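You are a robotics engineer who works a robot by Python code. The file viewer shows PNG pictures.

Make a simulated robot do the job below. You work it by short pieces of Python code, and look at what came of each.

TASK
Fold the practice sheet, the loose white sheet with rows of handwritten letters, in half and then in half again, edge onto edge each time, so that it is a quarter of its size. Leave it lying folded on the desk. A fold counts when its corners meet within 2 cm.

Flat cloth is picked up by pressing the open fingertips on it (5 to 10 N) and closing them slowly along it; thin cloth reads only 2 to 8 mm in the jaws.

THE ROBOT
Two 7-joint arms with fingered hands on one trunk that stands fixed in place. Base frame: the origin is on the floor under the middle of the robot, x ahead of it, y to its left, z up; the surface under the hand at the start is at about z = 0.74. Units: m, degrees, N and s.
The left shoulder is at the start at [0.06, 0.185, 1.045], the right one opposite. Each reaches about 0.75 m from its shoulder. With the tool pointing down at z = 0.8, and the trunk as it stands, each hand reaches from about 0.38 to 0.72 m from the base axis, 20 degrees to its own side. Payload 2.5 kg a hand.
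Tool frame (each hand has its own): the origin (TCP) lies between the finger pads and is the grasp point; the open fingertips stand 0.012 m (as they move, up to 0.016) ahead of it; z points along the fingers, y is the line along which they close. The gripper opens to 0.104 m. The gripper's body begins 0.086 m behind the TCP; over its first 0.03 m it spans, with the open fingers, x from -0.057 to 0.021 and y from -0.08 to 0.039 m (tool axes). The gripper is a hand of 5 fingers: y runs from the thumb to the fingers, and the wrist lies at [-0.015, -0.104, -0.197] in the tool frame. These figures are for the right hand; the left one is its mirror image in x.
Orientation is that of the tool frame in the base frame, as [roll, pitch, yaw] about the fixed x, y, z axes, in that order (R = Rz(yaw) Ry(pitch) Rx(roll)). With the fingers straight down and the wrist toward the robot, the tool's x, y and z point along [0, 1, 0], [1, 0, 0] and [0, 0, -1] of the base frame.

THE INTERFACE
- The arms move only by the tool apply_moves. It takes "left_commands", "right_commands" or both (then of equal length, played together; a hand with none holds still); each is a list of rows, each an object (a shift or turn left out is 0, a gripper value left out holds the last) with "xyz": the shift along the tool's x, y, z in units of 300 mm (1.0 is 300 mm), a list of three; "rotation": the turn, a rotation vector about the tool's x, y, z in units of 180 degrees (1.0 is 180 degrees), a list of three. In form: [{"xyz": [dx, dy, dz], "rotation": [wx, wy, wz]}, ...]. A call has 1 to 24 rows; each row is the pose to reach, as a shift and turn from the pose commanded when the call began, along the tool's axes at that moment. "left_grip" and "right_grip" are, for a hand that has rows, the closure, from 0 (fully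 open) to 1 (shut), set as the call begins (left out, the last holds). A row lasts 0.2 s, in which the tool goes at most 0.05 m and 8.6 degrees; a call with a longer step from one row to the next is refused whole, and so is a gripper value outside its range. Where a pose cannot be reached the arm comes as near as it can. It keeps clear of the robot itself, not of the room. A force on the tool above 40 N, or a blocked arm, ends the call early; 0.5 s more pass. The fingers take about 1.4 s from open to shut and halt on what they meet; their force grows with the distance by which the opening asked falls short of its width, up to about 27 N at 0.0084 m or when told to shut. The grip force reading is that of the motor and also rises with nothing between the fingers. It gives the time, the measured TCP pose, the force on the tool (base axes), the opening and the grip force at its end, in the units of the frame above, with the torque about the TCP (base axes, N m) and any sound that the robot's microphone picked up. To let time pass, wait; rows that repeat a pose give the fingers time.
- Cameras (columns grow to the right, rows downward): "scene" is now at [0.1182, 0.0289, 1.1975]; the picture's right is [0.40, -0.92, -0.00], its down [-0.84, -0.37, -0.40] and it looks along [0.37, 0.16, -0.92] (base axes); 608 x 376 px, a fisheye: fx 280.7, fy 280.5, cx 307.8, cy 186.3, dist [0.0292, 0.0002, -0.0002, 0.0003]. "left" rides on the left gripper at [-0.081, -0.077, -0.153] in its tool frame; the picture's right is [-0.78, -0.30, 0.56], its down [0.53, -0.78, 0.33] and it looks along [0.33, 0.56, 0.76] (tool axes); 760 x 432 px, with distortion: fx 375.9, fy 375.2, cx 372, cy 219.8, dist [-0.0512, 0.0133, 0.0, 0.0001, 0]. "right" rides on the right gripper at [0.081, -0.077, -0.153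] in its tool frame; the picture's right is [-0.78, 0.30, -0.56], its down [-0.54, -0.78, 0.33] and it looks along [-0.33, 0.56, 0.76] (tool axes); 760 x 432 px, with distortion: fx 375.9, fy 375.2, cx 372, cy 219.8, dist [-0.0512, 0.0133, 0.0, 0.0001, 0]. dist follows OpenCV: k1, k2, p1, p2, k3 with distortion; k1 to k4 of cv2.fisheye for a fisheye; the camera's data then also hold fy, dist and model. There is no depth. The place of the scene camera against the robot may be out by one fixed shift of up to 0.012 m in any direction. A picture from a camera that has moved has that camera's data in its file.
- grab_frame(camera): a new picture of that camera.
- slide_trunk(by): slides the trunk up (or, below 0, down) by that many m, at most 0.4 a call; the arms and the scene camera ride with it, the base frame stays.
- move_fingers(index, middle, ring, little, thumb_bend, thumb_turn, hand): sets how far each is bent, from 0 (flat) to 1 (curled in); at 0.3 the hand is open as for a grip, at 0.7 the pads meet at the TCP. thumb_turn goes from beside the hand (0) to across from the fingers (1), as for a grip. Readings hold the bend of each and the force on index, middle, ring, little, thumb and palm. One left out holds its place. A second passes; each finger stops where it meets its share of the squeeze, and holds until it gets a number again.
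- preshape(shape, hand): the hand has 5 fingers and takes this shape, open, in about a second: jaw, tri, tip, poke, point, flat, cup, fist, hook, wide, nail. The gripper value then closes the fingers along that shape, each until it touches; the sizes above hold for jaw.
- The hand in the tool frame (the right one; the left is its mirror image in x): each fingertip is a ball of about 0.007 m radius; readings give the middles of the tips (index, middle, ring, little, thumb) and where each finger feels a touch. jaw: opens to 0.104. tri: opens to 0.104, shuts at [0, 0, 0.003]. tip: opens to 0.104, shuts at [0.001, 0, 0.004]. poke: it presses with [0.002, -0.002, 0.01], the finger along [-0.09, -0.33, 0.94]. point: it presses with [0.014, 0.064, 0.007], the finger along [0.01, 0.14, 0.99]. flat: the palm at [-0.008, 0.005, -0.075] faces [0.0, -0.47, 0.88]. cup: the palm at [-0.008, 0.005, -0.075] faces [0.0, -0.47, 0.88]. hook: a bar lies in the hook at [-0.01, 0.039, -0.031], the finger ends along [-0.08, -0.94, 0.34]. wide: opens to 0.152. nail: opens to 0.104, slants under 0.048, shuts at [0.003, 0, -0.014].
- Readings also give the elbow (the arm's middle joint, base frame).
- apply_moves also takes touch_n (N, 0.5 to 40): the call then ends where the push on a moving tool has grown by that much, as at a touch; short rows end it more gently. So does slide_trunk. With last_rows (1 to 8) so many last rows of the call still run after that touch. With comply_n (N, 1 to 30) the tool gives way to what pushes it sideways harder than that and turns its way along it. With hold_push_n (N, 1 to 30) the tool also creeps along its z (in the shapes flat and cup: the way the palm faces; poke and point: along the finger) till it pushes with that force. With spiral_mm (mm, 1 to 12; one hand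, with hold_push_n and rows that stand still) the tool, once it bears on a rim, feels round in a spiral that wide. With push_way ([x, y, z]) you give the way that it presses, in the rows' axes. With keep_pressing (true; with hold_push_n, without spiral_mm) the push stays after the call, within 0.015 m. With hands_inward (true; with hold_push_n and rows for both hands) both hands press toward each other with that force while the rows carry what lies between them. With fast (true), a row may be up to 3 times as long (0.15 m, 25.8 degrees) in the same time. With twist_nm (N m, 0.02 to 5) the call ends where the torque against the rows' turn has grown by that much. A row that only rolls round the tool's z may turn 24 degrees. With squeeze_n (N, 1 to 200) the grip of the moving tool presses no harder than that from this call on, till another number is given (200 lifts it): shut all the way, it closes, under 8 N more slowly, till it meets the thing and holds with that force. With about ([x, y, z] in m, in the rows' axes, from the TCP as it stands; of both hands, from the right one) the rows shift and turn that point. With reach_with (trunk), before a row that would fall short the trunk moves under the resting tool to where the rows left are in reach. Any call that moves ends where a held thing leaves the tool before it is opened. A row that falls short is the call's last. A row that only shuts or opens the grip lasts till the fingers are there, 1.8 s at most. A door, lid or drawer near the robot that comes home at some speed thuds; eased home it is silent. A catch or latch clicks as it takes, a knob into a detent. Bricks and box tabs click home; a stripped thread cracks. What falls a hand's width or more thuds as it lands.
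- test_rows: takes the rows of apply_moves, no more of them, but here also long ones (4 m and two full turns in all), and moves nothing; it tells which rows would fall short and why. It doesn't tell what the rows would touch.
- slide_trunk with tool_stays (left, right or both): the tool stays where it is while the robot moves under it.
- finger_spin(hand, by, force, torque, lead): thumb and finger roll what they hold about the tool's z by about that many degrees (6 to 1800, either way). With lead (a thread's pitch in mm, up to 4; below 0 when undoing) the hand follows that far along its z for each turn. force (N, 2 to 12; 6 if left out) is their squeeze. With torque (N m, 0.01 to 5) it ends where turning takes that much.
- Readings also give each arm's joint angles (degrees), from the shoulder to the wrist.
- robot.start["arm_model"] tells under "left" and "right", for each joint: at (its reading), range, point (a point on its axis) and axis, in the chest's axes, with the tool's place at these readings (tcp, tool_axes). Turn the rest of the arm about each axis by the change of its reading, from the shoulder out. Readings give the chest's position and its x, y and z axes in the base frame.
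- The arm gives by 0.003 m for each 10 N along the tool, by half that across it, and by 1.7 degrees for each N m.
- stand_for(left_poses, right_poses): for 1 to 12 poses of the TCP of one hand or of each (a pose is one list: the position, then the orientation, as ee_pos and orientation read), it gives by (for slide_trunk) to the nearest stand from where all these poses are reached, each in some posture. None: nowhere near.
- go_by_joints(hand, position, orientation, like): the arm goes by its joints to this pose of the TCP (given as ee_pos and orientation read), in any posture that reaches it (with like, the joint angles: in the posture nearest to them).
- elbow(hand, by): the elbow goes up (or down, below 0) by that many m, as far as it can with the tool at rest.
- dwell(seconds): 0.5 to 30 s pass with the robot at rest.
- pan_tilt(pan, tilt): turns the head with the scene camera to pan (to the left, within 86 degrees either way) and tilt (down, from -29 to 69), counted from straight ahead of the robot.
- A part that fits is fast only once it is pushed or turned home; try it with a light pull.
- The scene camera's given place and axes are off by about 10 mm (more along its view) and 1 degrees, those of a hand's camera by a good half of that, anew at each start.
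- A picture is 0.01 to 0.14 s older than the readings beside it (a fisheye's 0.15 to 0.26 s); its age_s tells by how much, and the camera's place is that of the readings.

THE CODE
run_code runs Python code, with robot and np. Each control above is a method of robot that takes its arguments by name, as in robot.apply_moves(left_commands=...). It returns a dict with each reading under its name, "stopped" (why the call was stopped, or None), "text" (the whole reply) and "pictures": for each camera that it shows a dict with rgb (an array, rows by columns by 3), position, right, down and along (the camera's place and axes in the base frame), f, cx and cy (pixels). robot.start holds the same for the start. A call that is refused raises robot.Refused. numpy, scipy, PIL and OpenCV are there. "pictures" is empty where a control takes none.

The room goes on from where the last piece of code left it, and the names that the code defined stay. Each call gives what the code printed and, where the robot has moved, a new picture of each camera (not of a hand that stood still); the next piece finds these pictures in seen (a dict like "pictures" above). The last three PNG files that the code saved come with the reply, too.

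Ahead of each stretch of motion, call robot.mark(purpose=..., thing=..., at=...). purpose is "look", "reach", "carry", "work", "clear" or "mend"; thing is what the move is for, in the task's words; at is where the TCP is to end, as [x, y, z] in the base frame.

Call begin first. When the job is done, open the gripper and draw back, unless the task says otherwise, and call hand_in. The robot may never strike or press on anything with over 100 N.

Request:
begin()

```text
The code runs in /workdir/runs/start0.
clock: 0.0
left_ee_pos: [0.3649, 0.2585, 0.9588]
left_orientation: [-179.9, 0.1, 90.1]
left_wrist_force: [-0.1, -0.3, -0.6]
left_wrist_torque: [-0.01, -0.02, 0.0]
left_width: 0.1034
left_grip_force: 0.1
left_shape: jaw
left_bend: [0.3, 0.3, 0.3, 0.3, 0.3, 0.97]
left_finger forces: [0.1, 0.1, 0.1, 0.0, 0.1, 0.1]
left_fingertips: [[-0.0059, 0.0571, 0.003], [0.0111, 0.0586, 0.0039], [0.0277, 0.0604, 0.0001], [0.043, 0.0566, -0.0194], [-0.0002, -0.059, 0.002]]
left_joint angles: [49.7, 71.7, -12.3, 133.7, 77.5, -102.9, 46.2]
left_elbow: [0.1399, 0.4403, 1.0025]
right_ee_pos: [0.5095, -0.1443, 0.9632]
right_orientation: [-179.9, 0.1, 89.9]
right_wrist_force: [-0.1, -0.9, -1.3]
right_wrist_torque: [-0.01, 0.0, 0.0]
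right_width: 0.1039
right_grip_force: 0.0
right_shape: jaw
right_bend: [0.3, 0.3, 0.3, 0.3, 0.3, 0.97]
right_finger forces: [0.0, 0.1, 0.1, 0.0, 0.0, 0.0]
right_fingertips: [[0.0061, 0.0583, 0.0023], [-0.0102, 0.0583, 0.0041], [-0.0279, 0.0594, -0.0006], [-0.044, 0.0575, -0.0193], [0.0004, -0.0588, 0.0021]]
right_joint angles: [92.5, 42.9, -68.1, 102.2, -114.7, 92.1, -126.0]
right_elbow: [0.2712, -0.3538, 1.0625]
trunk travel left (down, up): [-0.6, 0.25]
chest position: [0.0025, 0.0, 1.0446]
chest axes: [[1.0, 0.0, -0.0034], [0.0, 1.0, -0.0007], [0.0034, 0.0007, 1.0]]
head pan, tilt: [23.6, 66.3]
at 0 s; pictures: scene, right, left
```

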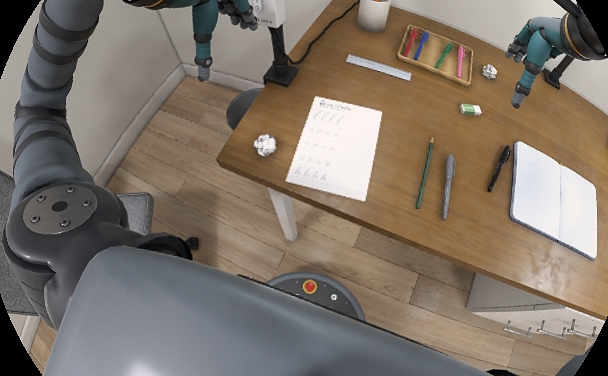

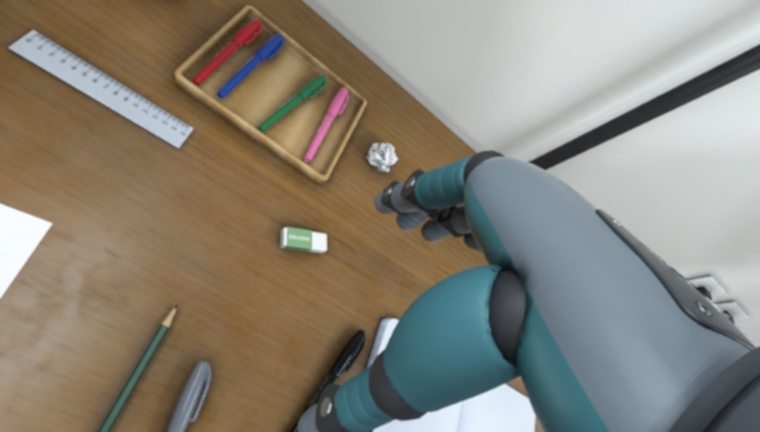

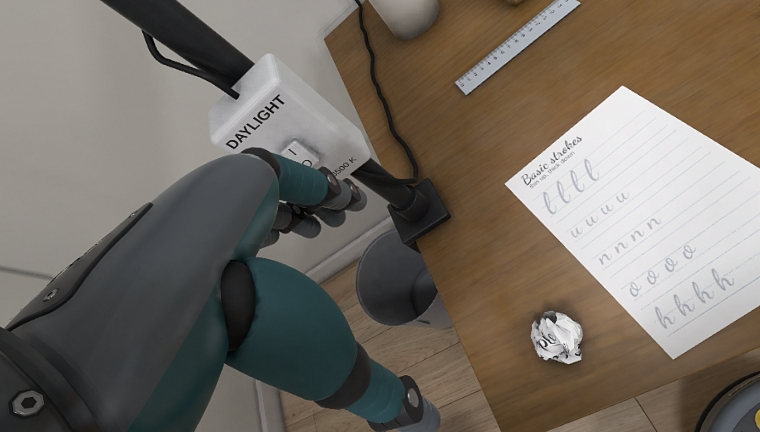

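```python
import cv2, json
from PIL import Image
S=robot.start
print(S.keys())
for k,p in S['pictures'].items():
    print(k,{a:b for a,b in p.items() if a!='rgb'})
    Image.fromarray(p['rgb']).resize((p['rgb'].shape[1]*2,p['rgb'].shape[0]*2),Image.LANCZOS).save(f's0_{k}.png')
print(S['arm_model'])
print([m for m in dir(robot) if not m.startswith('_')])
```

```text
dict_keys(['stopped', 'text', 'clock', 'left_ee_pos', 'left_orientation', 'left_wrist_force', 'left_wrist_torque', 'left_width', 'left_grip_force', 'left_shape', 'left_bend', 'left_finger forces', 'left_fingertips', 'left_joint angles', 'left_elbow', 'right_ee_pos', 'right_orientation', 'right_wrist_force', 'right_wrist_torque', 'right_width', 'right_grip_force', 'right_shape', 'right_bend', 'right_finger forces', 'right_fingertips', 'right_joint angles', 'right_elbow', 'trunk travel left (down, up)', 'chest position', 'chest axes', 'head pan, tilt', 'pictures', 'arm_model'])
scene {'position': array([0.1182, 0.0289, 1.1975]), 'right': array([ 4.009e-01, -9.161e-01, -8.000e-04]), 'down': array([-0.8402, -0.3674, -0.399 ]), 'along': array([ 0.3652,  0.1606, -0.917 ]), 'f': 280.7, 'cx': 307.8, 'cy': 186.3, 'fy': 280.5, 'dist': array([ 0.0292,  0.0002, -0.0002,  0.0003]), 'model': 'fisheye', 'age_s': 0.172}
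right {'position': array([ 0.4326, -0.0636,  1.1154]), 'right': array([ 0.2975, -0.776 ,  0.5561]), 'down': array([-0.7778, -0.5349, -0.3302]), 'along': array([ 0.5537, -0.3343, -0.7627]), 'f': 375.9, 'cx': 372.0, 'cy': 219.8, 'fy': 375.2, 'dist': array([-0.0512,  0.0133,  0.    ,  0.0001,  0.    ]), 'model': 'radial', 'age_s': 0.044}
left {'position': array([0.2901, 0.1774, 1.1108]), 'right': array([-0.2965, -0.7766, -0.5557]), 'down': array([-0.778 ,  0.534 , -0.3311]), 'along': array([ 0.5539,  0.3341, -0.7626]), 'f': 375.9, 'cx': 372.0, 'cy': 219.8, 'fy': 375.2, 'dist': array([-0.0512,  0.0133,  0.    ,  0.0001,  0.    ]), 'model': 'radial', 'age_s': 0.053}
{'left': {'at': [49.71, 71.66, -12.27, 133.69, 77.47, -102.94, 46.24], 'range': [[-66.0, 170.0], [-23.0, 147.0], [-147.0, 147.0], [2.0, 144.0], [-164.0, 164.0], [-115.0, 115.0], [-172.0, 172.0]], 'point': [[0.0565, 0.1241, 0.0002], [0.0565, 0.1843, 0.0003], [0.076, 0.2612, -0.0161], [0.1371, 0.4393, -0.0419], [0.1841, 0.3946, 0.0115], [0.2536, 0.2724, 0.1131], [0.2869, 0.2725, 0.0694]], 'axis': [[0.0, -1.0, -0.0007], [0.6441, -0.0005, 0.7649], [-0.2407, -0.9493, 0.2021], [0.5725, -0.307, -0.7602], [-0.4004, 0.7044, -0.586], [-0.5743, -0.6913, -0.4386], [-0.6063, -0.0009, 0.7953]], 'slides': [False, False, False, False, False, False, False], 'tcp': [0.3591, 0.2577, -0.0836], 'tool_axes': [[-0.0002, 1.0, 0.001], [1.0, 0.0002, 0.0056], [0.0056, 0.001, -1.0]]}, 'right': {'at': [92.54, 42.91, -68.12, 102.16, -114.67, 92.15, -126.0], 'range': [[-66.0, 170.0], [-23.0, 147.0], [-147.0, 147.0], [2.0, 144.0], [-164.0, 164.0], [-115.0, 115.0], [-172.0, 172.0]], 'point': [[0.0565, -0.1255, 0.0001], [0.0565, -0.1857, 0.0], [0.1157, -0.2408, 0.0028], [0.2663, -0.3559, 0.0174], [0.3195, -0.3005, 0.0513], [0.3967, -0.1604, 0.1184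], [0.4301, -0.1604, 0.0746]], 'axis': [[0.0, -1.0, -0.0007], [0.0477, 0.0007, -0.9989], [0.7316, -0.6808, 0.0345], [-0.2977, -0.2736, 0.9146], [0.4454, 0.8076, 0.3866], [-0.6431, 0.589, -0.4895], [0.6059, 0.0003, -0.7956]], 'slides': [False, False, False, False, False, False, False], 'tcp': [0.5022, -0.1453, -0.0783], 'tool_axes': [[0.001, 1.0, 0.0012], [1.0, -0.001, 0.0051], [0.0051, 0.0012, -1.0]]}}
['Refused', 'start']
at 0 s; pictures: s0_scene.png, s0_right.png, s0_left.png
```

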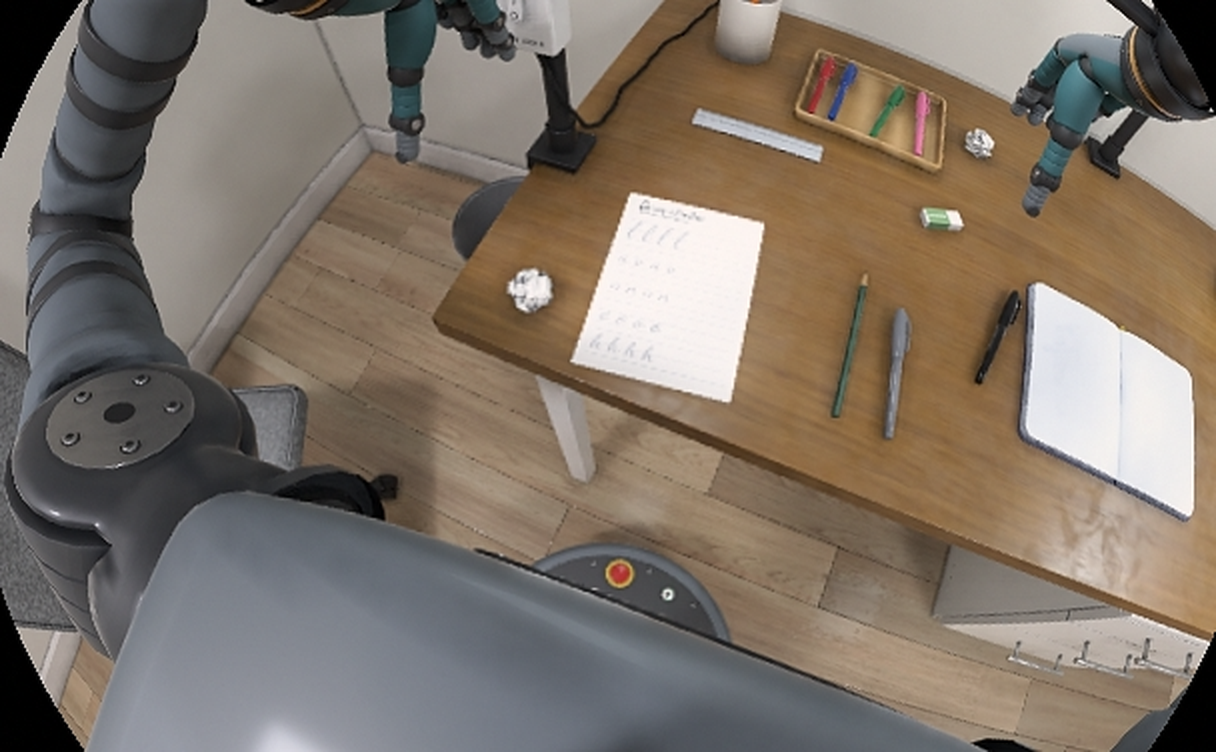

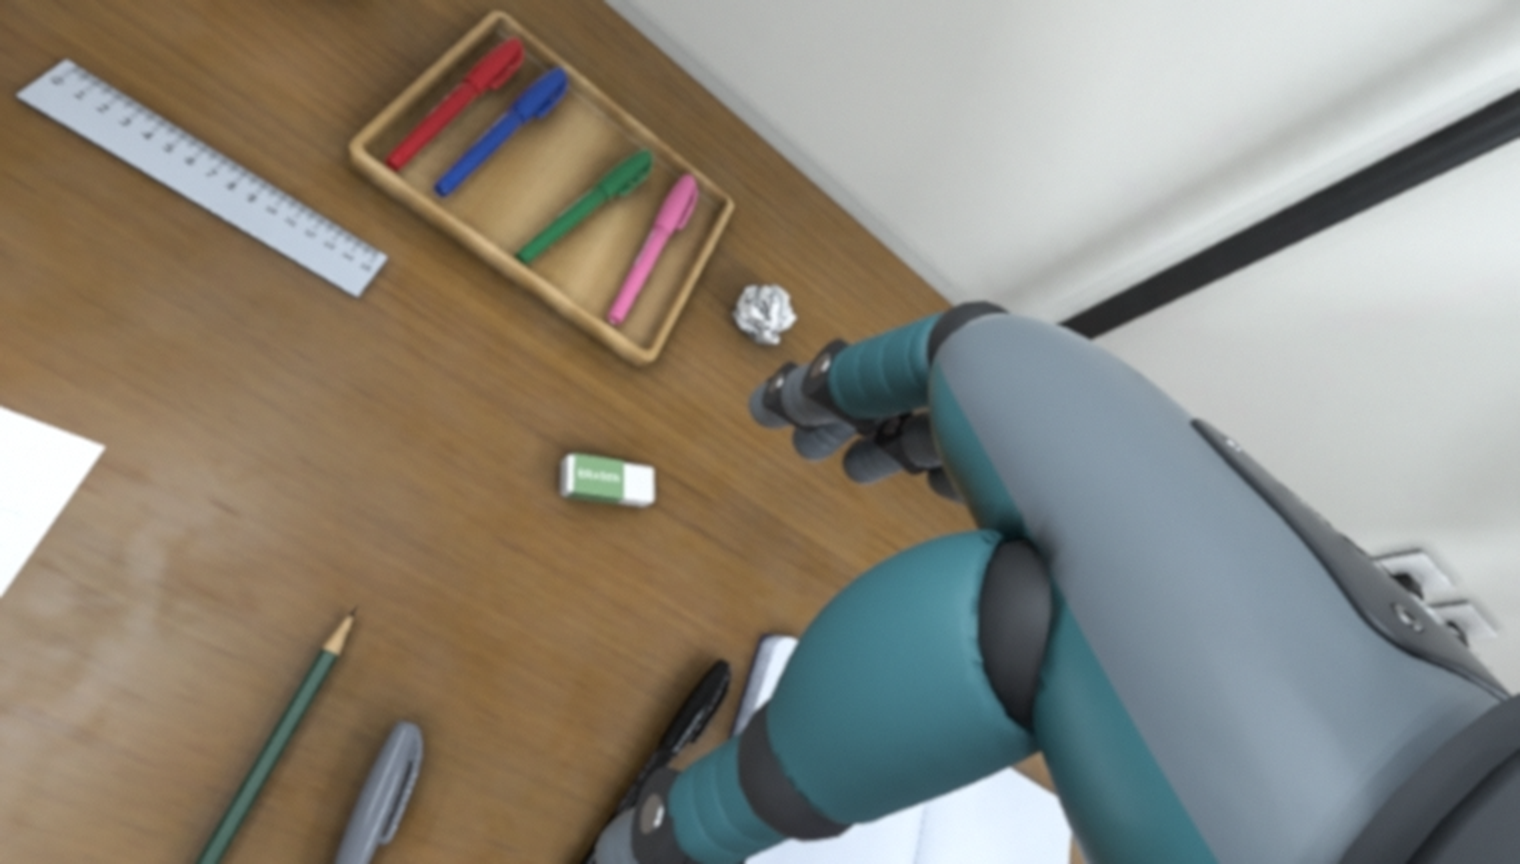

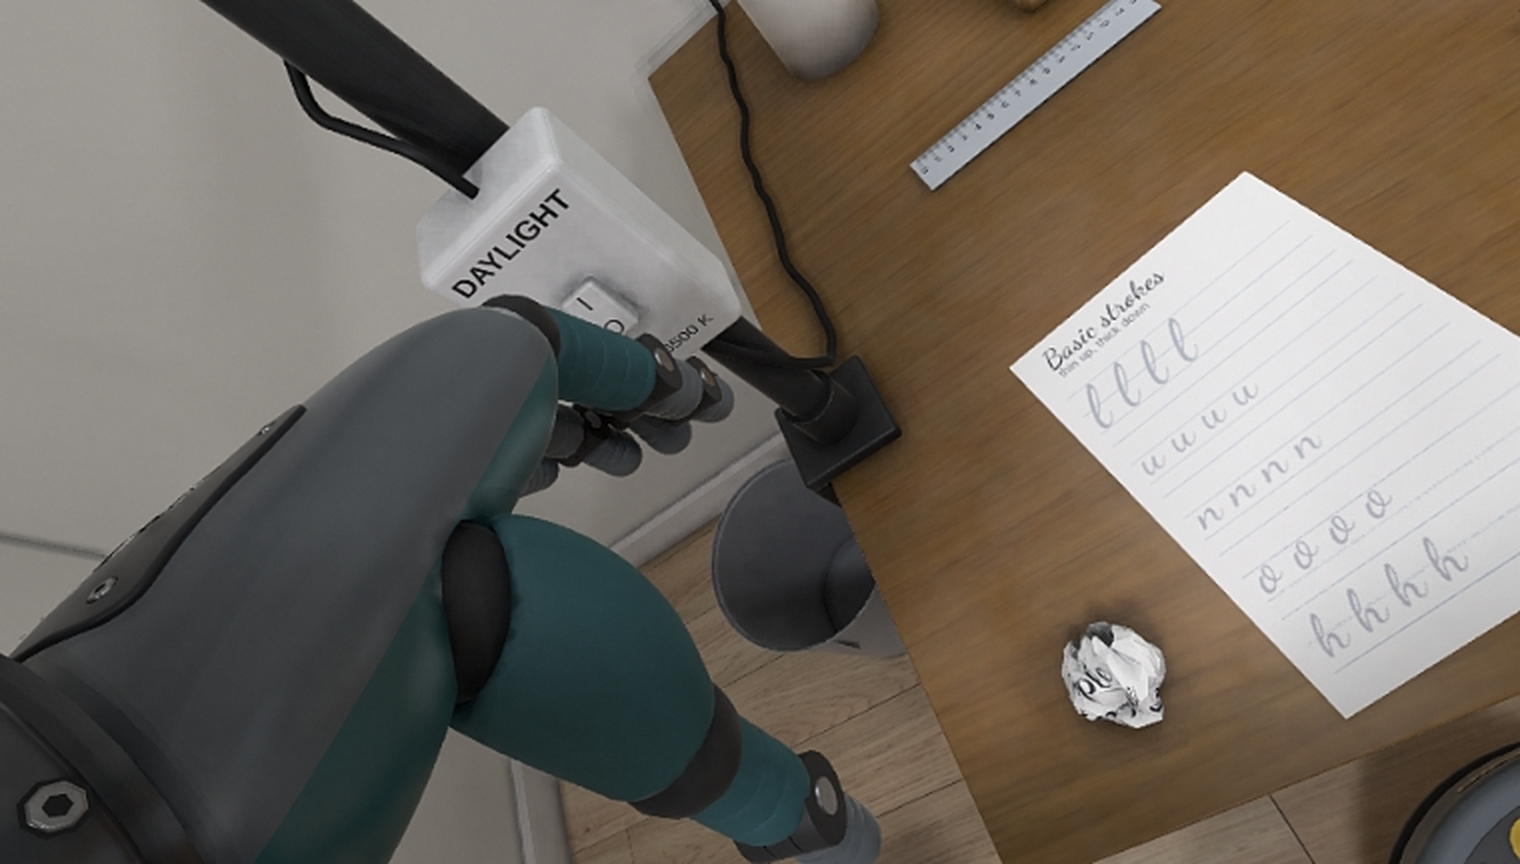

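```python
from scipy.spatial.transform import Rotation as Rot
from scipy.optimize import least_squares
def Kd(p):
    return np.array([[p['f'],0,p['cx']],[0,p['fy'],p['cy']],[0,0,1.]]), np.array(p['dist'],float)
def Rc(p): return np.stack([p['right'],p['down'],p['along']],1)
def ray(p,uv):
    K,d=Kd(p); uv=np.array(uv,float).reshape(-1,1,2)
    n=(cv2.fisheye.undistortPoints(uv,K,d) if p['model']=='fisheye' else cv2.undistortPoints(uv,K,d)).reshape(-1,2)
    v=np.c_[n,np.ones(len(n))]@Rc(p).T
    return v/np.linalg.norm(v,axis=1,keepdims=True)
def onz(p,uv,z):
    v=ray(p,uv); t=(z-p['position'][2])/v[:,2]
    return p['position']+v*t[:,None]
def proj(p,X):
    X=np.array(X,float).reshape(-1,3); c=(X-p['position'])@Rc(p); K,d=Kd(p)
    if p['model']=='fisheye':
        r=np.hypot(c[:,0],c[:,1])+1e-12; th=np.arctan2(r,c[:,2])
        td=th*(1+d[0]*th**2+d[1]*th**4+d[2]*th**6+d[3]*th**8)
        return np.c_[K[0,0]*td*c[:,0]/r+K[0,2],K[1,1]*td*c[:,1]/r+K[1,2]]
    x=c[:,0]/c[:,2];y=c[:,1]/c[:,2];r2=x*x+y*y;g=1+d[0]*r2+d[1]*r2**2+d[4]*r2**3
    xd=x*g+2*d[2]*x*y+d[3]*(r2+2*x*x); yd=y*g+d[2]*(r2+2*y*y)+2*d[3]*x*y
    o=np.c_[K[0,0]*xd+K[0,2],K[1,1]*yd+K[1,2]]; o[c[:,2]<=0.01]=-1e4
    return o
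def tri(obs):
    A=np.zeros((3,3));b=np.zeros(3)
    for p,uv in obs:
        v=ray(p,uv)[0];M=np.eye(3)-np.outer(v,v);A+=M;b+=M@p['position']
    X=np.linalg.solve(A,b)
    return X,[np.round(proj(p,X)[0]-np.array(uv),1) for p,uv in obs]
def top(p,z=0.74,xr=(0.2,0.7),yr=(-0.15,0.45),s=2000,grid=True):
    xs=np.arange(xr[1],xr[0],-1/s); ys=np.arange(yr[1],yr[0],-1/s)
    Y,X=np.meshgrid(ys,xs); P=np.c_[X.ravel(),Y.ravel(),np.full(X.size,z)]
    uv=proj(p,P).astype(np.float32).reshape(*X.shape,2)
    im=cv2.remap(p['rgb'],uv[...,0],uv[...,1],cv2.INTER_CUBIC)
    if grid:
        im=im.copy()
        for x in np.arange(np.ceil(xr[0]*20)/20,xr[1],0.05):
            r=int((xr[1]-x)*s); cv2.line(im,(0,r),(im.shape[1],r),(0,255,255),1); cv2.putText(im,f'{x:.2f}',(2,r-3),0,0.45,(255,255,0),1)
        for y in np.arange(np.ceil(yr[0]*20)/20,yr[1],0.05):
            c=int((yr[1]-y)*s); cv2.line(im,(c,0),(c,im.shape[0]),(0,255,255),1); cv2.putText(im,f'{y:.2f}',(c+2,12),0,0.45,(255,255,0),1)
    return im
def save(im,n): Image.fromarray(im).save(n)
def crop(p,box,k=4,n=None):
    im=Image.fromarray(p['rgb']).crop(box); im=im.resize((im.width*k,im.height*k),Image.BICUBIC)
    if n: im.save(n)
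    return np.array(im)
np.set_printoptions(precision=4,suppress=True,linewidth=150)
P0=S['pictures']
sc,l,r=P0['scene'],P0['left'],P0['right']
print(tri([(sc,(381.7,111.5)),(l,(622.3,85.5)),(r,(52,223))]))
print(tri([(l,(622.3,85.5)),(r,(52,223))]))
print(tri([(sc,(315.3,96)),(l,(504.7,183.7))]))
print(tri([(sc,(285.3,180.5)),(l,(673,359))]))
print('ruler',tri([(l,(466,95)),(r,(8,47.5))]))
print(onz(sc,[(381.7,111.5),(315.3,96),(285.3,180.5),(365,200.5)],0.74))
print(onz(l,[(622.3,85.5),(504.7,183.7),(673,359)],0.74), onz(r,[(52,223)],0.74))
save(top(sc),'t_sc.png'); save(top(l),'t_l.png')
```

```text
(array([0.5168, 0.0365, 0.7459]), [array([-0.5, -0.6]), array([1.1, 0.3]), array([1.5, 0.4])])
(array([0.5166, 0.0373, 0.7473]), [array([0.4, 0.1]), array([ 0.1, -0.5])])
(array([0.5003, 0.1796, 0.7395]), [array([-0.3,  0.2]), array([ 0. , -0.7])])
(array([0.2927, 0.1492, 0.7451]), [array([ 0., -0.]), array([-0.1,  0.1])])
ruler (array([0.629 , 0.1588, 0.7486]), [array([-0.2, -0.1]), array([0. , 0.3])])
[[0.521  0.0351 0.74  ]
 [0.5006 0.1791 0.74  ]
 [0.2946 0.1506 0.74  ]
 [0.3158 0.0057 0.74  ]]
[[0.5215 0.0347 0.74  ]
 [0.4994 0.18   0.74  ]
 [0.2928 0.1488 0.74  ]] [[0.5179 0.0391 0.74  ]]
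at 0 s; pictures: t_sc.png, t_l.png
```

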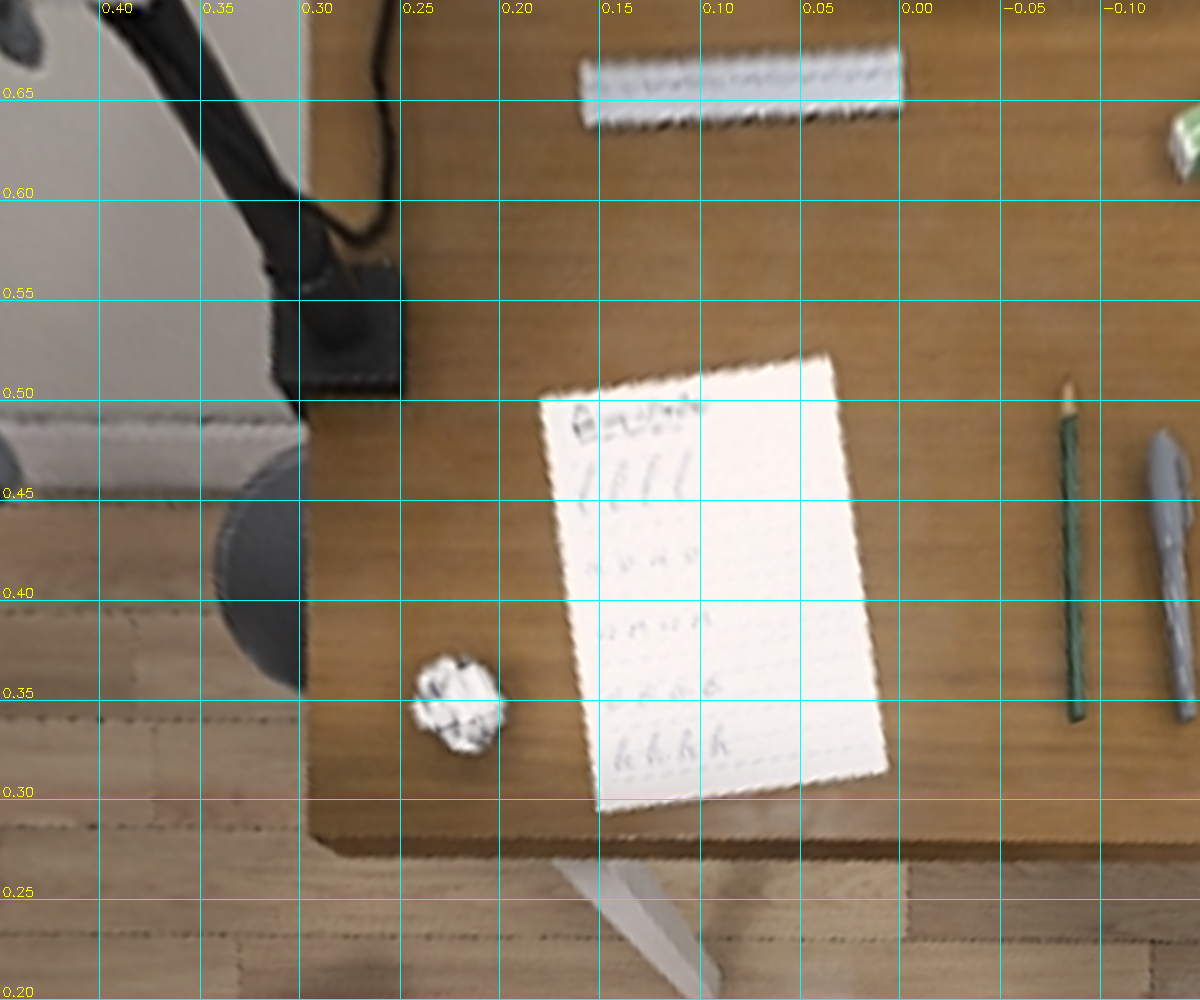

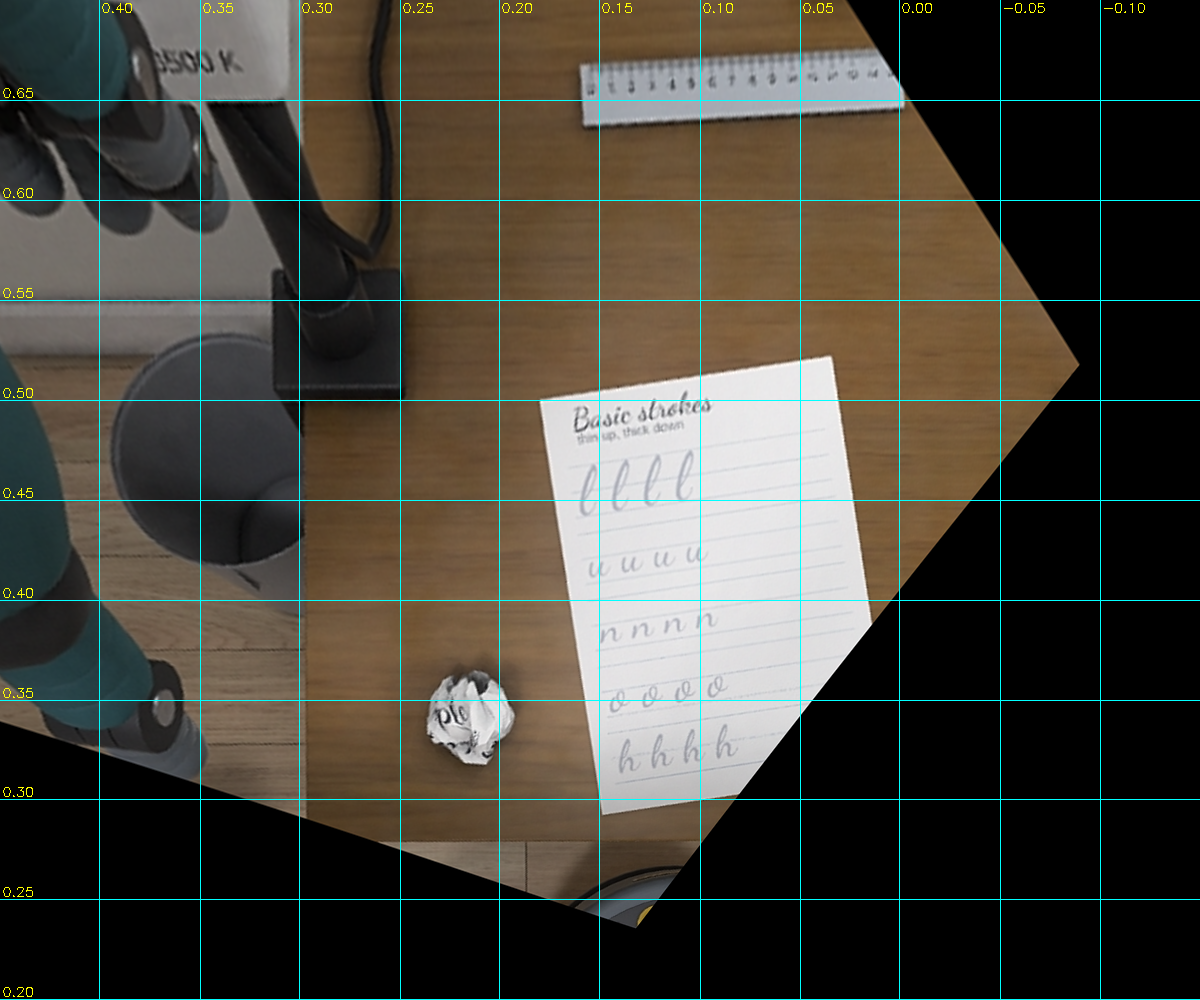

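```python
import time
def Rof(o): return Rot.from_euler('xyz',o,degrees=True).as_matrix()
def eul(R): return Rot.from_matrix(R).as_euler('xyz',degrees=True)
def Rz(a): return Rot.from_euler('z',a,degrees=True).as_matrix()
def Ry(a): return Rot.from_euler('y',a,degrees=True).as_matrix()
def Rx(a): return Rot.from_euler('x',a,degrees=True).as_matrix()
R0=np.array([[0,1,0],[1,0,0],[0,0,-1.]]).T
def ori(yaw,a,phi=0):
    # a: tool z tilted forward by a; phi: tool z leaned toward +Y (left) by phi; yaw about vertical
    return Rz(yaw)@Ry(-a)@R0@Ry(phi)
print(ori(0,40,30))
def pose(p,R): return [float(v) for v in list(p)+list(eul(R))]
t=time.time()
print(robot.stand_for(left_poses=[pose((0.27,0.09,0.742),ori(0,40,-30))]),time.time()-t)
print(robot.stand_for(right_poses=[pose((0.27,0.04,0.742),ori(8,40,30))]),time.time()-t)
```

```text
[[-0.3214  0.766   0.5567]
 [ 0.866   0.      0.5   ]
 [ 0.383   0.6428 -0.6634]]
{'stopped': None, 'text': 'by: 0.0', 'by': 0.0, 'pictures': {}} 0.1417713165283203
{'stopped': None, 'text': 'by: 0.0', 'by': 0.0, 'pictures': {}} 0.2626519203186035
at 0 s; pictures: scene
```

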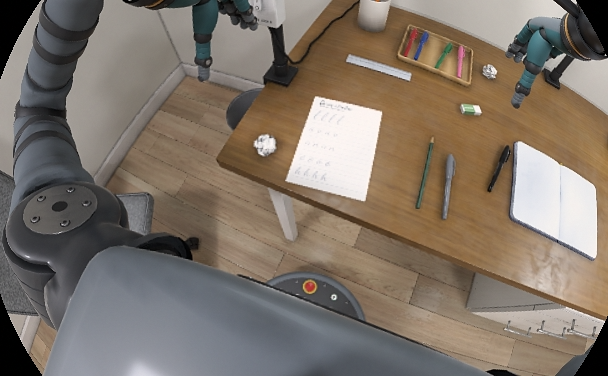

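```python
for hand,sg in (('left',-1),('right',1)):
    for y in (0.04,0.08):
        print(hand,y)
        for a in (20,30,40,50,60):
            row=[]
            for phi in (0,15,30,45):
                row.append(robot.stand_for(**{hand+'_poses':[pose((0.27,y,0.742),ori(0,a,sg*phi))]})['by'])
            print('  a',a,row)
# lamp switch box
crop(sc,(220,0,330,100),8,'c1.png'); crop(l,(180,30,470,260),4,'c2.png')
```

```text
left 0.04
  a 20 [0.1, 0.1, 0.1, 0.0]
  a 30 [0.1, 0.0, 0.0, 0.0]
  a 40 [0.0, 0.0, 0.0, 0.0]
  a 50 [0.0, 0.0, 0.0, 0.0]
  a 60 [0.0, 0.0, 0.0, 0.0]
left 0.08
  a 20 [0.1, 0.1, 0.1, 0.0]
  a 30 [0.1, 0.1, 0.0, 0.0]
  a 40 [0.0, 0.0, 0.0, 0.0]
  a 50 [0.0, 0.0, 0.0, 0.0]
  a 60 [0.0, 0.0, 0.0, 0.0]
right 0.04
  a 20 [0.1, 0.1, 0.1, 0.0]
  a 30 [0.1, 0.0, 0.0, 0.0]
  a 40 [0.0, 0.0, 0.0, 0.0]
  a 50 [0.0, 0.0, 0.0, 0.0]
  a 60 [0.0, 0.0, 0.0, 0.0]
right 0.08
  a 20 [0.1, 0.1, 0.1, 0.0]
  a 30 [0.1, 0.0, 0.0, 0.0]
  a 40 [0.0, 0.0, 0.0, 0.0]
  a 50 [0.0, 0.0, 0.0, 0.0]
  a 60 [0.0, 0.0, 0.0, 0.0]
at 0 s; pictures: scene, c1.png, c2.png
```

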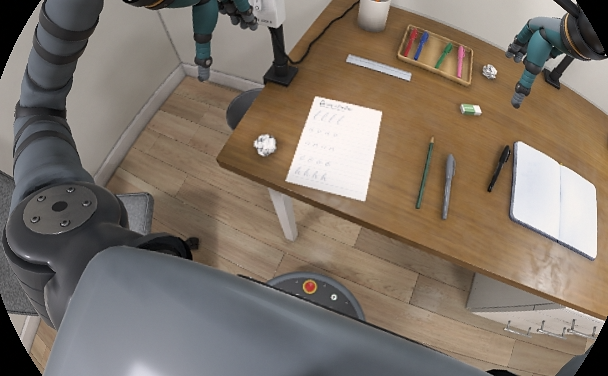

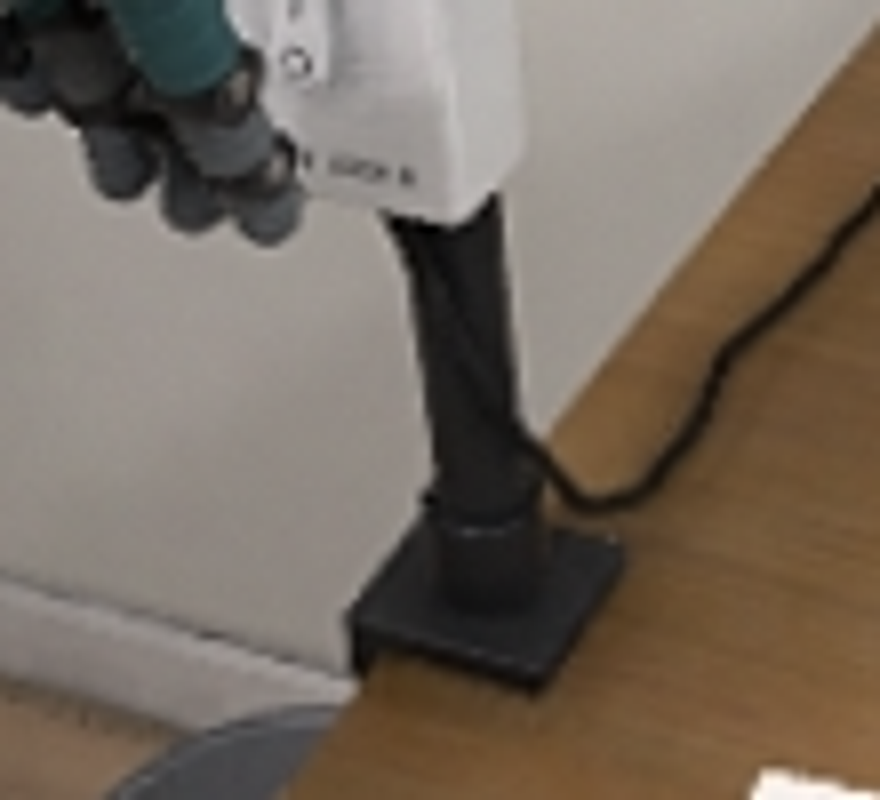

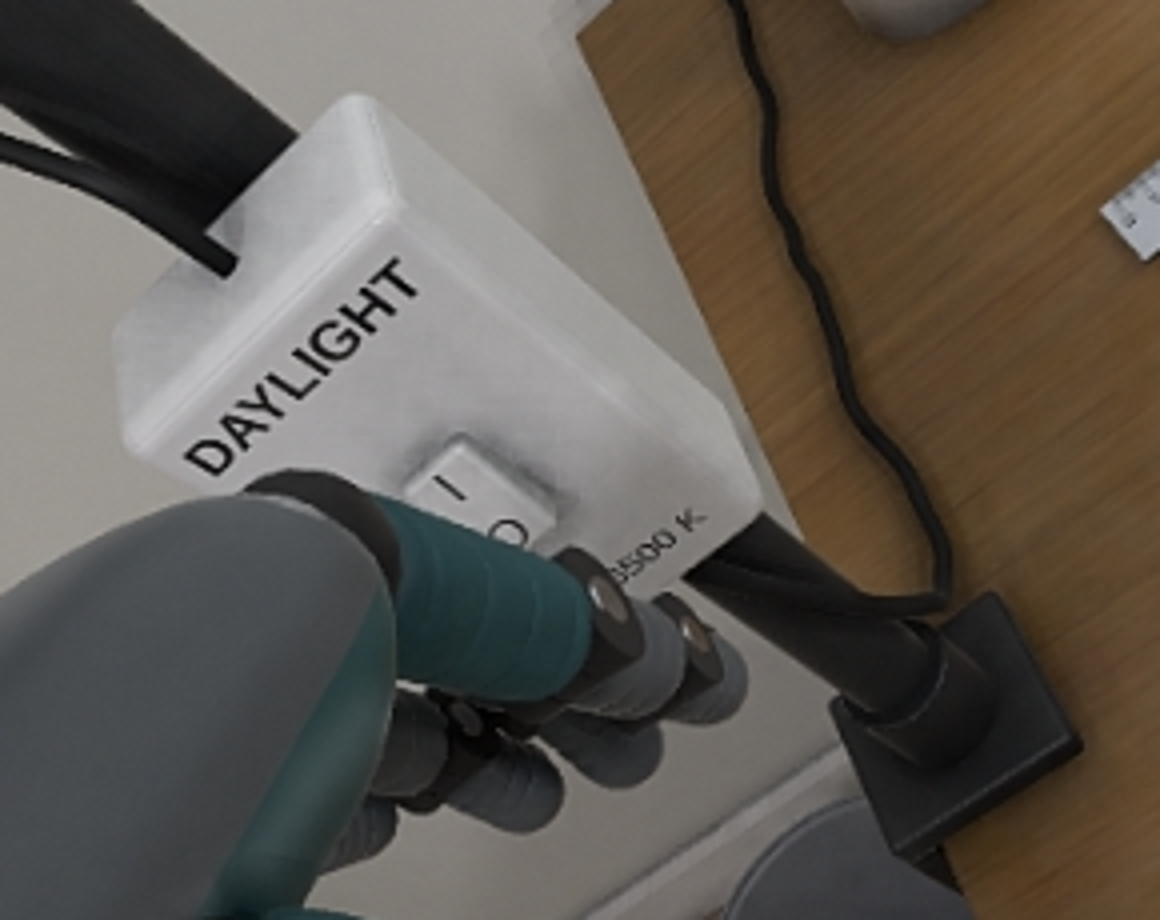

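```python
AM=S['arm_model']
def fk(hand,q,chest=None,cax=None):
    m=AM[hand]; chest=np.array(S['chest position']) if chest is None else np.array(chest); C=np.array(S['chest axes'] if cax is None else cax).T
    R=np.eye(3);t=np.zeros(3);pts=[]
    for i in range(7):
        p=np.array(m['point'][i]);a=np.array(m['axis'][i]);a=a/np.linalg.norm(a)
        pts.append(R@p+t)
        Ri=Rot.from_rotvec(a*np.radians(q[i]-m['at'][i])).as_matrix()
        t=t+R@(p-Ri@p);R=R@Ri
    return chest+C@(R@np.array(m['tcp'])+t), C@R@np.array(m['tool_axes']).T, chest+np.array(pts)@C.T
def ik(hand,p,R,q0,chest=None,w=0.002):
    rg=np.array(AM[hand]['range']);q0=np.clip(q0,rg[:,0]+1,rg[:,1]-1)
    def f(q):
        a,B,_=fk(hand,q,chest); return np.r_[(a-p)*100,Rot.from_matrix(B@R.T).as_rotvec()*20,(q-q0)*w]
    s=least_squares(f,q0,bounds=(rg[:,0]+.5,rg[:,1]-.5)); return s.x,np.linalg.norm(s.fun[:6])
for h in('left','right'):
    a,B,pts=fk(h,S[h+'_joint angles']);print(a,S[h+'_ee_pos'],pts[3],pts[6])
ST=dict(S)
def cur(h): return np.array(ST[h+'_ee_pos'],float),Rof(ST[h+'_orientation'])
def rows(p0,Ra,path):
    return [{'xyz':[float(v) for v in Ra.T@(np.array(p)-p0)/0.3],'rotation':[float(v) for v in Rot.from_matrix(Ra.T@R).as_rotvec()/np.pi]} for p,R in path]
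def interp(A,B,n):
    rv=Rot.from_matrix(A[1].T@B[1]).as_rotvec()
    return [(np.array(A[0])+(np.array(B[0])-A[0])*s,A[1]@Rot.from_rotvec(rv*s).as_matrix()) for s in np.arange(1,n+1)/n]
def chain(h,path,q=None,chest=None,every=1):
    q=np.array(ST[h+'_joint angles'] if q is None else q,float)
    for i,(p,R) in enumerate(path):
        q,e=ik(h,np.array(p),R,q,chest)
        if i%every==0 or i==len(path)-1 or e>0.05:
            pts=fk(h,q,chest)[2]; print(i,np.round(q),round(e,2),'elb',np.round(pts[3],2),'wr',np.round(pts[6],2))
    return q
for h,sg in(('left',-1),('right',1)):
  for phi in (0,20):
    A=cur(h); G=(np.array([0.26,0.07,0.75]),ori(0,55,sg*phi))
    path=interp(A,G,8)
    for s in np.linspace(0,1,11)[1:]:
        path.append((np.array([0.35-0.09*np.cos(np.pi*s),0.07,0.755+0.07*np.sin(np.pi*s)]),ori(0,55-110*s,sg*phi)))
    print(h,phi); chain(h,path,every=3)
    print(robot.test_rows(**{h+'_commands':rows(*A,path)})['text'])
```

```text
[0.3612 0.2576 0.9594] [0.3649, 0.2585, 0.9588] [0.1393 0.4393 1.002 ] [0.2896 0.2725 1.1127]
[ 0.5045 -0.145   0.9646] [0.5095, -0.1443, 0.9632] [ 0.2689 -0.3559  1.0612] [ 0.4328 -0.1602  1.1177]
left 0
0 [ 35.  74.  -5. 143.  71. -95.  52.] 0.72 elb [0.12 0.44 0.99] wr [0.27 0.25 1.08]
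1 [ 33.  72.  -9. 143.  66. -91.  52.] 4.25 elb [0.12 0.44 0.98] wr [0.28 0.24 1.06]
2 [ 24.  60.  -6. 143.  56. -93.  47.] 7.55 elb [0.13 0.42 0.93] wr [0.29 0.24 1.03]
3 [-48. -22.  11. 143.  64. -27. -70.] 9.44 elb [-0.11  0.08  0.86] wr [0.17 0.19 0.84]
4 [ -62.  -22.   -8.  143.   85.  -11. -104.] 5.91 elb [-0.15  0.08  0.91] wr [0.15 0.14 0.84]
5 [ -65.  -12.  -14.  143.  153.   -3. -171.] 2.17 elb [-0.17  0.12  0.92] wr [0.13 0.12 0.84]
6 [ -65.  -13.  -13.  137.  153.  -12. -171.] 1.19 elb [-0.17  0.12  0.92] wr [0.12 0.11 0.82]
7 [ -65.  -22.   -9.  122.  150.  -36. -171.] 0.91 elb [-0.16  0.08  0.92] wr [0.1  0.09 0.77]
8 [ -65.  -12.  -20.  140.  149.   -3. -171.] 2.17 elb [-0.17  0.12  0.92] wr [0.13 0.1  0.83]
9 [ -65.  -13.  -34.  143.  101.   16. -136.] 2.14 elb [-0.17  0.11  0.92] wr [0.13 0.07 0.87]
10 [ -48.  -22.  -45.  143.  116.   47. -168.] 4.13 elb [-0.11  0.07  0.87] wr [0.18 0.04 0.91]
11 [   1.  -13.  -38.  143.  140.  108. -171.] 2.87 elb [0.08 0.11 0.78] wr [0.25 0.06 0.96]
12 [   8.  -11.  -27.  142.  155.  114. -171.] 1.48 elb [0.11 0.12 0.79] wr [0.27 0.08 0.97]
13 [  15.  -14.  -19.  130.  160.  114. -171.] 3.63 elb [0.14 0.11 0.8 ] wr [0.32 0.08 0.96]
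14 [  23.  -16.  -13.  114.  163.  114. -171.] 5.1 elb [0.18 0.11 0.81] wr [0.38 0.08 0.95]
15 [  36.  -18.   -5.   88.  163.  114. -171.] 5.65 elb [0.23 0.1  0.85] wr [0.45 0.07 0.93]
16 [  60.  -18.    8.   44.  163.  114. -171.] 3.87 elb [0.29 0.11 0.93] wr [0.53 0.07 0.92]
17 [  64.  -16.   12.   32.  163.  114. -171.] 1.19 elb [0.3  0.12 0.95] wr [0.54 0.08 0.9 ]
left hand would fall short: row 1, 2, 3, 4, 5, 6, 7, 8, 9, 10, 11, 12, 13, 14 (row 1: joint 4 at its end (1 is at the shoulder); short by 0.008 m and 1.0 degrees; another posture of the arm reaches the last pose; with reach_with the robot looks for a place from which the rows are in reach)
left fingertips at the last pose, as now bent (base frame): [[0.47, 0.064, 0.706], [0.47, 0.081, 0.704], [0.474, 0.098, 0.706], [0.488, 0.113, 0.719], [0.404, 0.07, 0.802]]
left 20
0 [  27.   66.    6.  143.   70. -100.   48.] 0.45 elb [0.13 0.43 0.96] wr [0.27 0.26 1.08]
1 [  18.   54.   13.  143.   64. -101.   39.] 3.65 elb [0.13 0.4  0.9 ] wr [0.27 0.26 1.05]
2 [  10.   26.   26.  143.   56. -105.   14.] 6.36 elb [0.12 0.31 0.81] wr [0.27 0.28 1.01]
3 [   5.  -22.   57.  143.   57. -106.  -41.] 7.42 elb [0.09 0.1  0.79] wr [0.22 0.28 0.91]
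4 [-44. -22.  26. 143.  79. -51. -65.] 5.42 elb [-0.1   0.09  0.85] wr [0.16 0.21 0.85]
5 [-58. -22.  12. 143.  87. -38. -83.] 2.17 elb [-0.14  0.08  0.9 ] wr [0.14 0.18 0.84]
6 [ -63.  -22.    6.  139.  101.  -38. -102.] 0.0 elb [-0.15  0.08  0.91] wr [0.12 0.16 0.82]
8 [-65. -22.   1. 141.  93. -36. -94.] 0.4 elb [-0.16  0.08  0.92] wr [0.12 0.14 0.83]
9 [-63. -22.  -2. 143.  73. -32. -74.] 3.1 elb [-0.15  0.08  0.91] wr [0.14 0.13 0.84]
10 [-47. -22.   1. 143.  45. -43. -41.] 6.2 elb [-0.11  0.08  0.86] wr [0.18 0.14 0.84]
11 [   3.  -22.   -0.  143.    1. -107.   -4.] 4.93 elb [0.09 0.08 0.8 ] wr [0.28 0.14 0.94]
12 [   8.  -22.   -2.  143.   -5. -114.    0.] 0.85 elb [0.11 0.08 0.8 ] wr [0.29 0.13 0.96]
13 [  14.  -22.    1.  134.   -6. -114.    3.] 2.39 elb [0.14 0.08 0.81] wr [0.32 0.13 0.95]
14 [  22.  -22.    6.  118.   -8. -114.    5.] 3.92 elb [0.17 0.08 0.82] wr [0.38 0.13 0.94]
15 [  34.  -22.   13.   97.  -11. -114.    4.] 4.63 elb [0.21 0.09 0.85] wr [0.44 0.13 0.92]
16 [  56.  -22.   36.   61.  -28. -114.   -0.] 3.42 elb [0.28 0.09 0.92] wr [0.52 0.14 0.91]
17 [  61.  -22.   48.   50.  -39. -114.    1.] 0.86 elb [0.29 0.09 0.93] wr [0.52 0.14 0.89]
left hand would fall short: row 1, 2, 3, 4, 5, 6, 7, 8, 9, 10, 11, 12, 13, 14 (row 1: joint 4 at its end (1 is at the shoulder); short by 0.005 m and 1.0 degrees; another posture of the arm reaches the last pose; with reach_with the robot looks for a place from which the rows are in reach)
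left fingertips at the last pose, as now bent (base frame): [[0.472, 0.064, 0.707], [0.467, 0.079, 0.702], [0.466, 0.097, 0.7], [0.475, 0.117, 0.71], [0.404, 0.07, 0.802]]
right 0
0 [  88.   44.  -70.  118. -125.   92. -113.] 0.0 elb [ 0.27 -0.36  1.04] wr [ 0.39 -0.13  1.08]
3 [  87.   24. -106.  143. -163.  113.  -68.] 0.0 elb [ 0.31 -0.28  1.03] wr [ 0.25 -0.05  0.96]
5 [ 106.  -22. -135.  135. -139.  114.  -13.] 2.64 elb [ 0.3  -0.07  1.1 ] wr [ 0.19 -0.    0.89]
6 [  98.  -22. -136.  130. -146.  114.  -19.] 6.64 elb [ 0.3  -0.07  1.07] wr [0.19 0.01 0.87]
7 [  87.  -22. -139.  122. -158.  114.  -27.] 10.25 elb [ 0.3  -0.07  1.02] wr [0.18 0.03 0.83]
8 [  96.  -22. -130.  129. -145.  114.  -24.] 7.07 elb [ 0.3  -0.07  1.06] wr [0.17 0.03 0.88]
9 [  99.  -22. -122.  130. -135.  114.  -24.] 3.31 elb [ 0.3  -0.07  1.07] wr [0.16 0.04 0.91]
12 [ 103.    2. -104.  118. -118.   89.  -61.] 0.0 elb [ 0.32 -0.18  1.1 ] wr [0.28 0.06 0.98]
15 [  90.    2.  -96.   70.  -92.   83. -111.] 0.0 elb [ 0.33 -0.17  1.04] wr [0.45 0.06 0.96]
17 [  80.  -22.  -94.    9.  -82.   93. -149.] 1.38 elb [ 0.3  -0.07  1.  ] wr [0.51 0.05 0.91]
right hand would fall short: row 5, 6, 7, 8, 9, 10, 11, 12, 18 (row 5: the arm would meet the robot's body; short by 0.006 m and 1.0 degrees; no clear posture reaches the last pose from here; it does with the tool turned by [6.0, -11.0, -9.0] degrees about the base axes; with reach_with the robot looks for a place from which the rows are in reach)
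right fingertips at the last pose, as now bent (base frame): [[0.469, 0.076, 0.707], [0.469, 0.059, 0.706], [0.472, 0.042, 0.708], [0.486, 0.027, 0.72], [0.403, 0.07, 0.803]]
right 20
0 [  87.   46.  -69.  118. -123.   89. -114.] 0.0 elb [ 0.26 -0.37  1.04] wr [ 0.39 -0.14  1.08]
3 [ 103.   27. -122.  143. -163.   94.  -53.] 1.51 elb [ 0.3  -0.29  1.09] wr [ 0.27 -0.07  0.95]
4 [ 107.   -6. -142.  143. -163.  112.  -17.] 0.91 elb [ 0.32 -0.15  1.11] wr [ 0.22 -0.05  0.91]
5 [ 106.  -22. -146.  141. -156.  114.   -2.] 2.06 elb [ 0.3  -0.07  1.1 ] wr [ 0.19 -0.04  0.88]
6 [  98.  -22. -146.  135. -163.  114.   -9.] 5.58 elb [ 0.3  -0.07  1.06] wr [ 0.19 -0.02  0.86]
7 [  91.  -22. -142.  129. -163.  114.  -17.] 9.16 elb [ 0.3  -0.07  1.03] wr [0.17 0.01 0.85]
8 [  95.  -22. -141.  134. -163.  114.  -12.] 5.63 elb [ 0.3  -0.07  1.05] wr [0.17 0.   0.86]
9 [  99.  -22. -135.  138. -155.  114.   -8.] 2.0 elb [ 0.3  -0.07  1.07] wr [0.16 0.   0.89]
12 [ 113.   11. -119.  130. -133.   65.  -37.] 0.0 elb [ 0.31 -0.22  1.14] wr [0.28 0.   0.96]
15 [  97.   14. -108.   85.  -81.   58. -100.] 0.0 elb [ 0.32 -0.23  1.07] wr [0.44 0.   0.95]
17 [  81.   -2. -100.   37.  -65.   80. -130.] 0.0 elb [ 0.32 -0.16  1.  ] wr [0.51 0.   0.89]
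right hand would fall short: row 4, 5, 6, 7, 8, 9, 10, 11, 12 (row 4: joint 4 at its end (1 is at the shoulder); short by 0.043 m and 6.0 degrees; another posture of the arm reaches the last pose; with reach_with the robot looks for a place from which the rows are in reach)
right fingertips at the last pose, as now bent (base frame): [[0.471, 0.077, 0.708], [0.466, 0.061, 0.703], [0.464, 0.044, 0.702], [0.474, 0.023, 0.711], [0.403, 0.071, 0.803]]
at 0 s; pictures: scene
```

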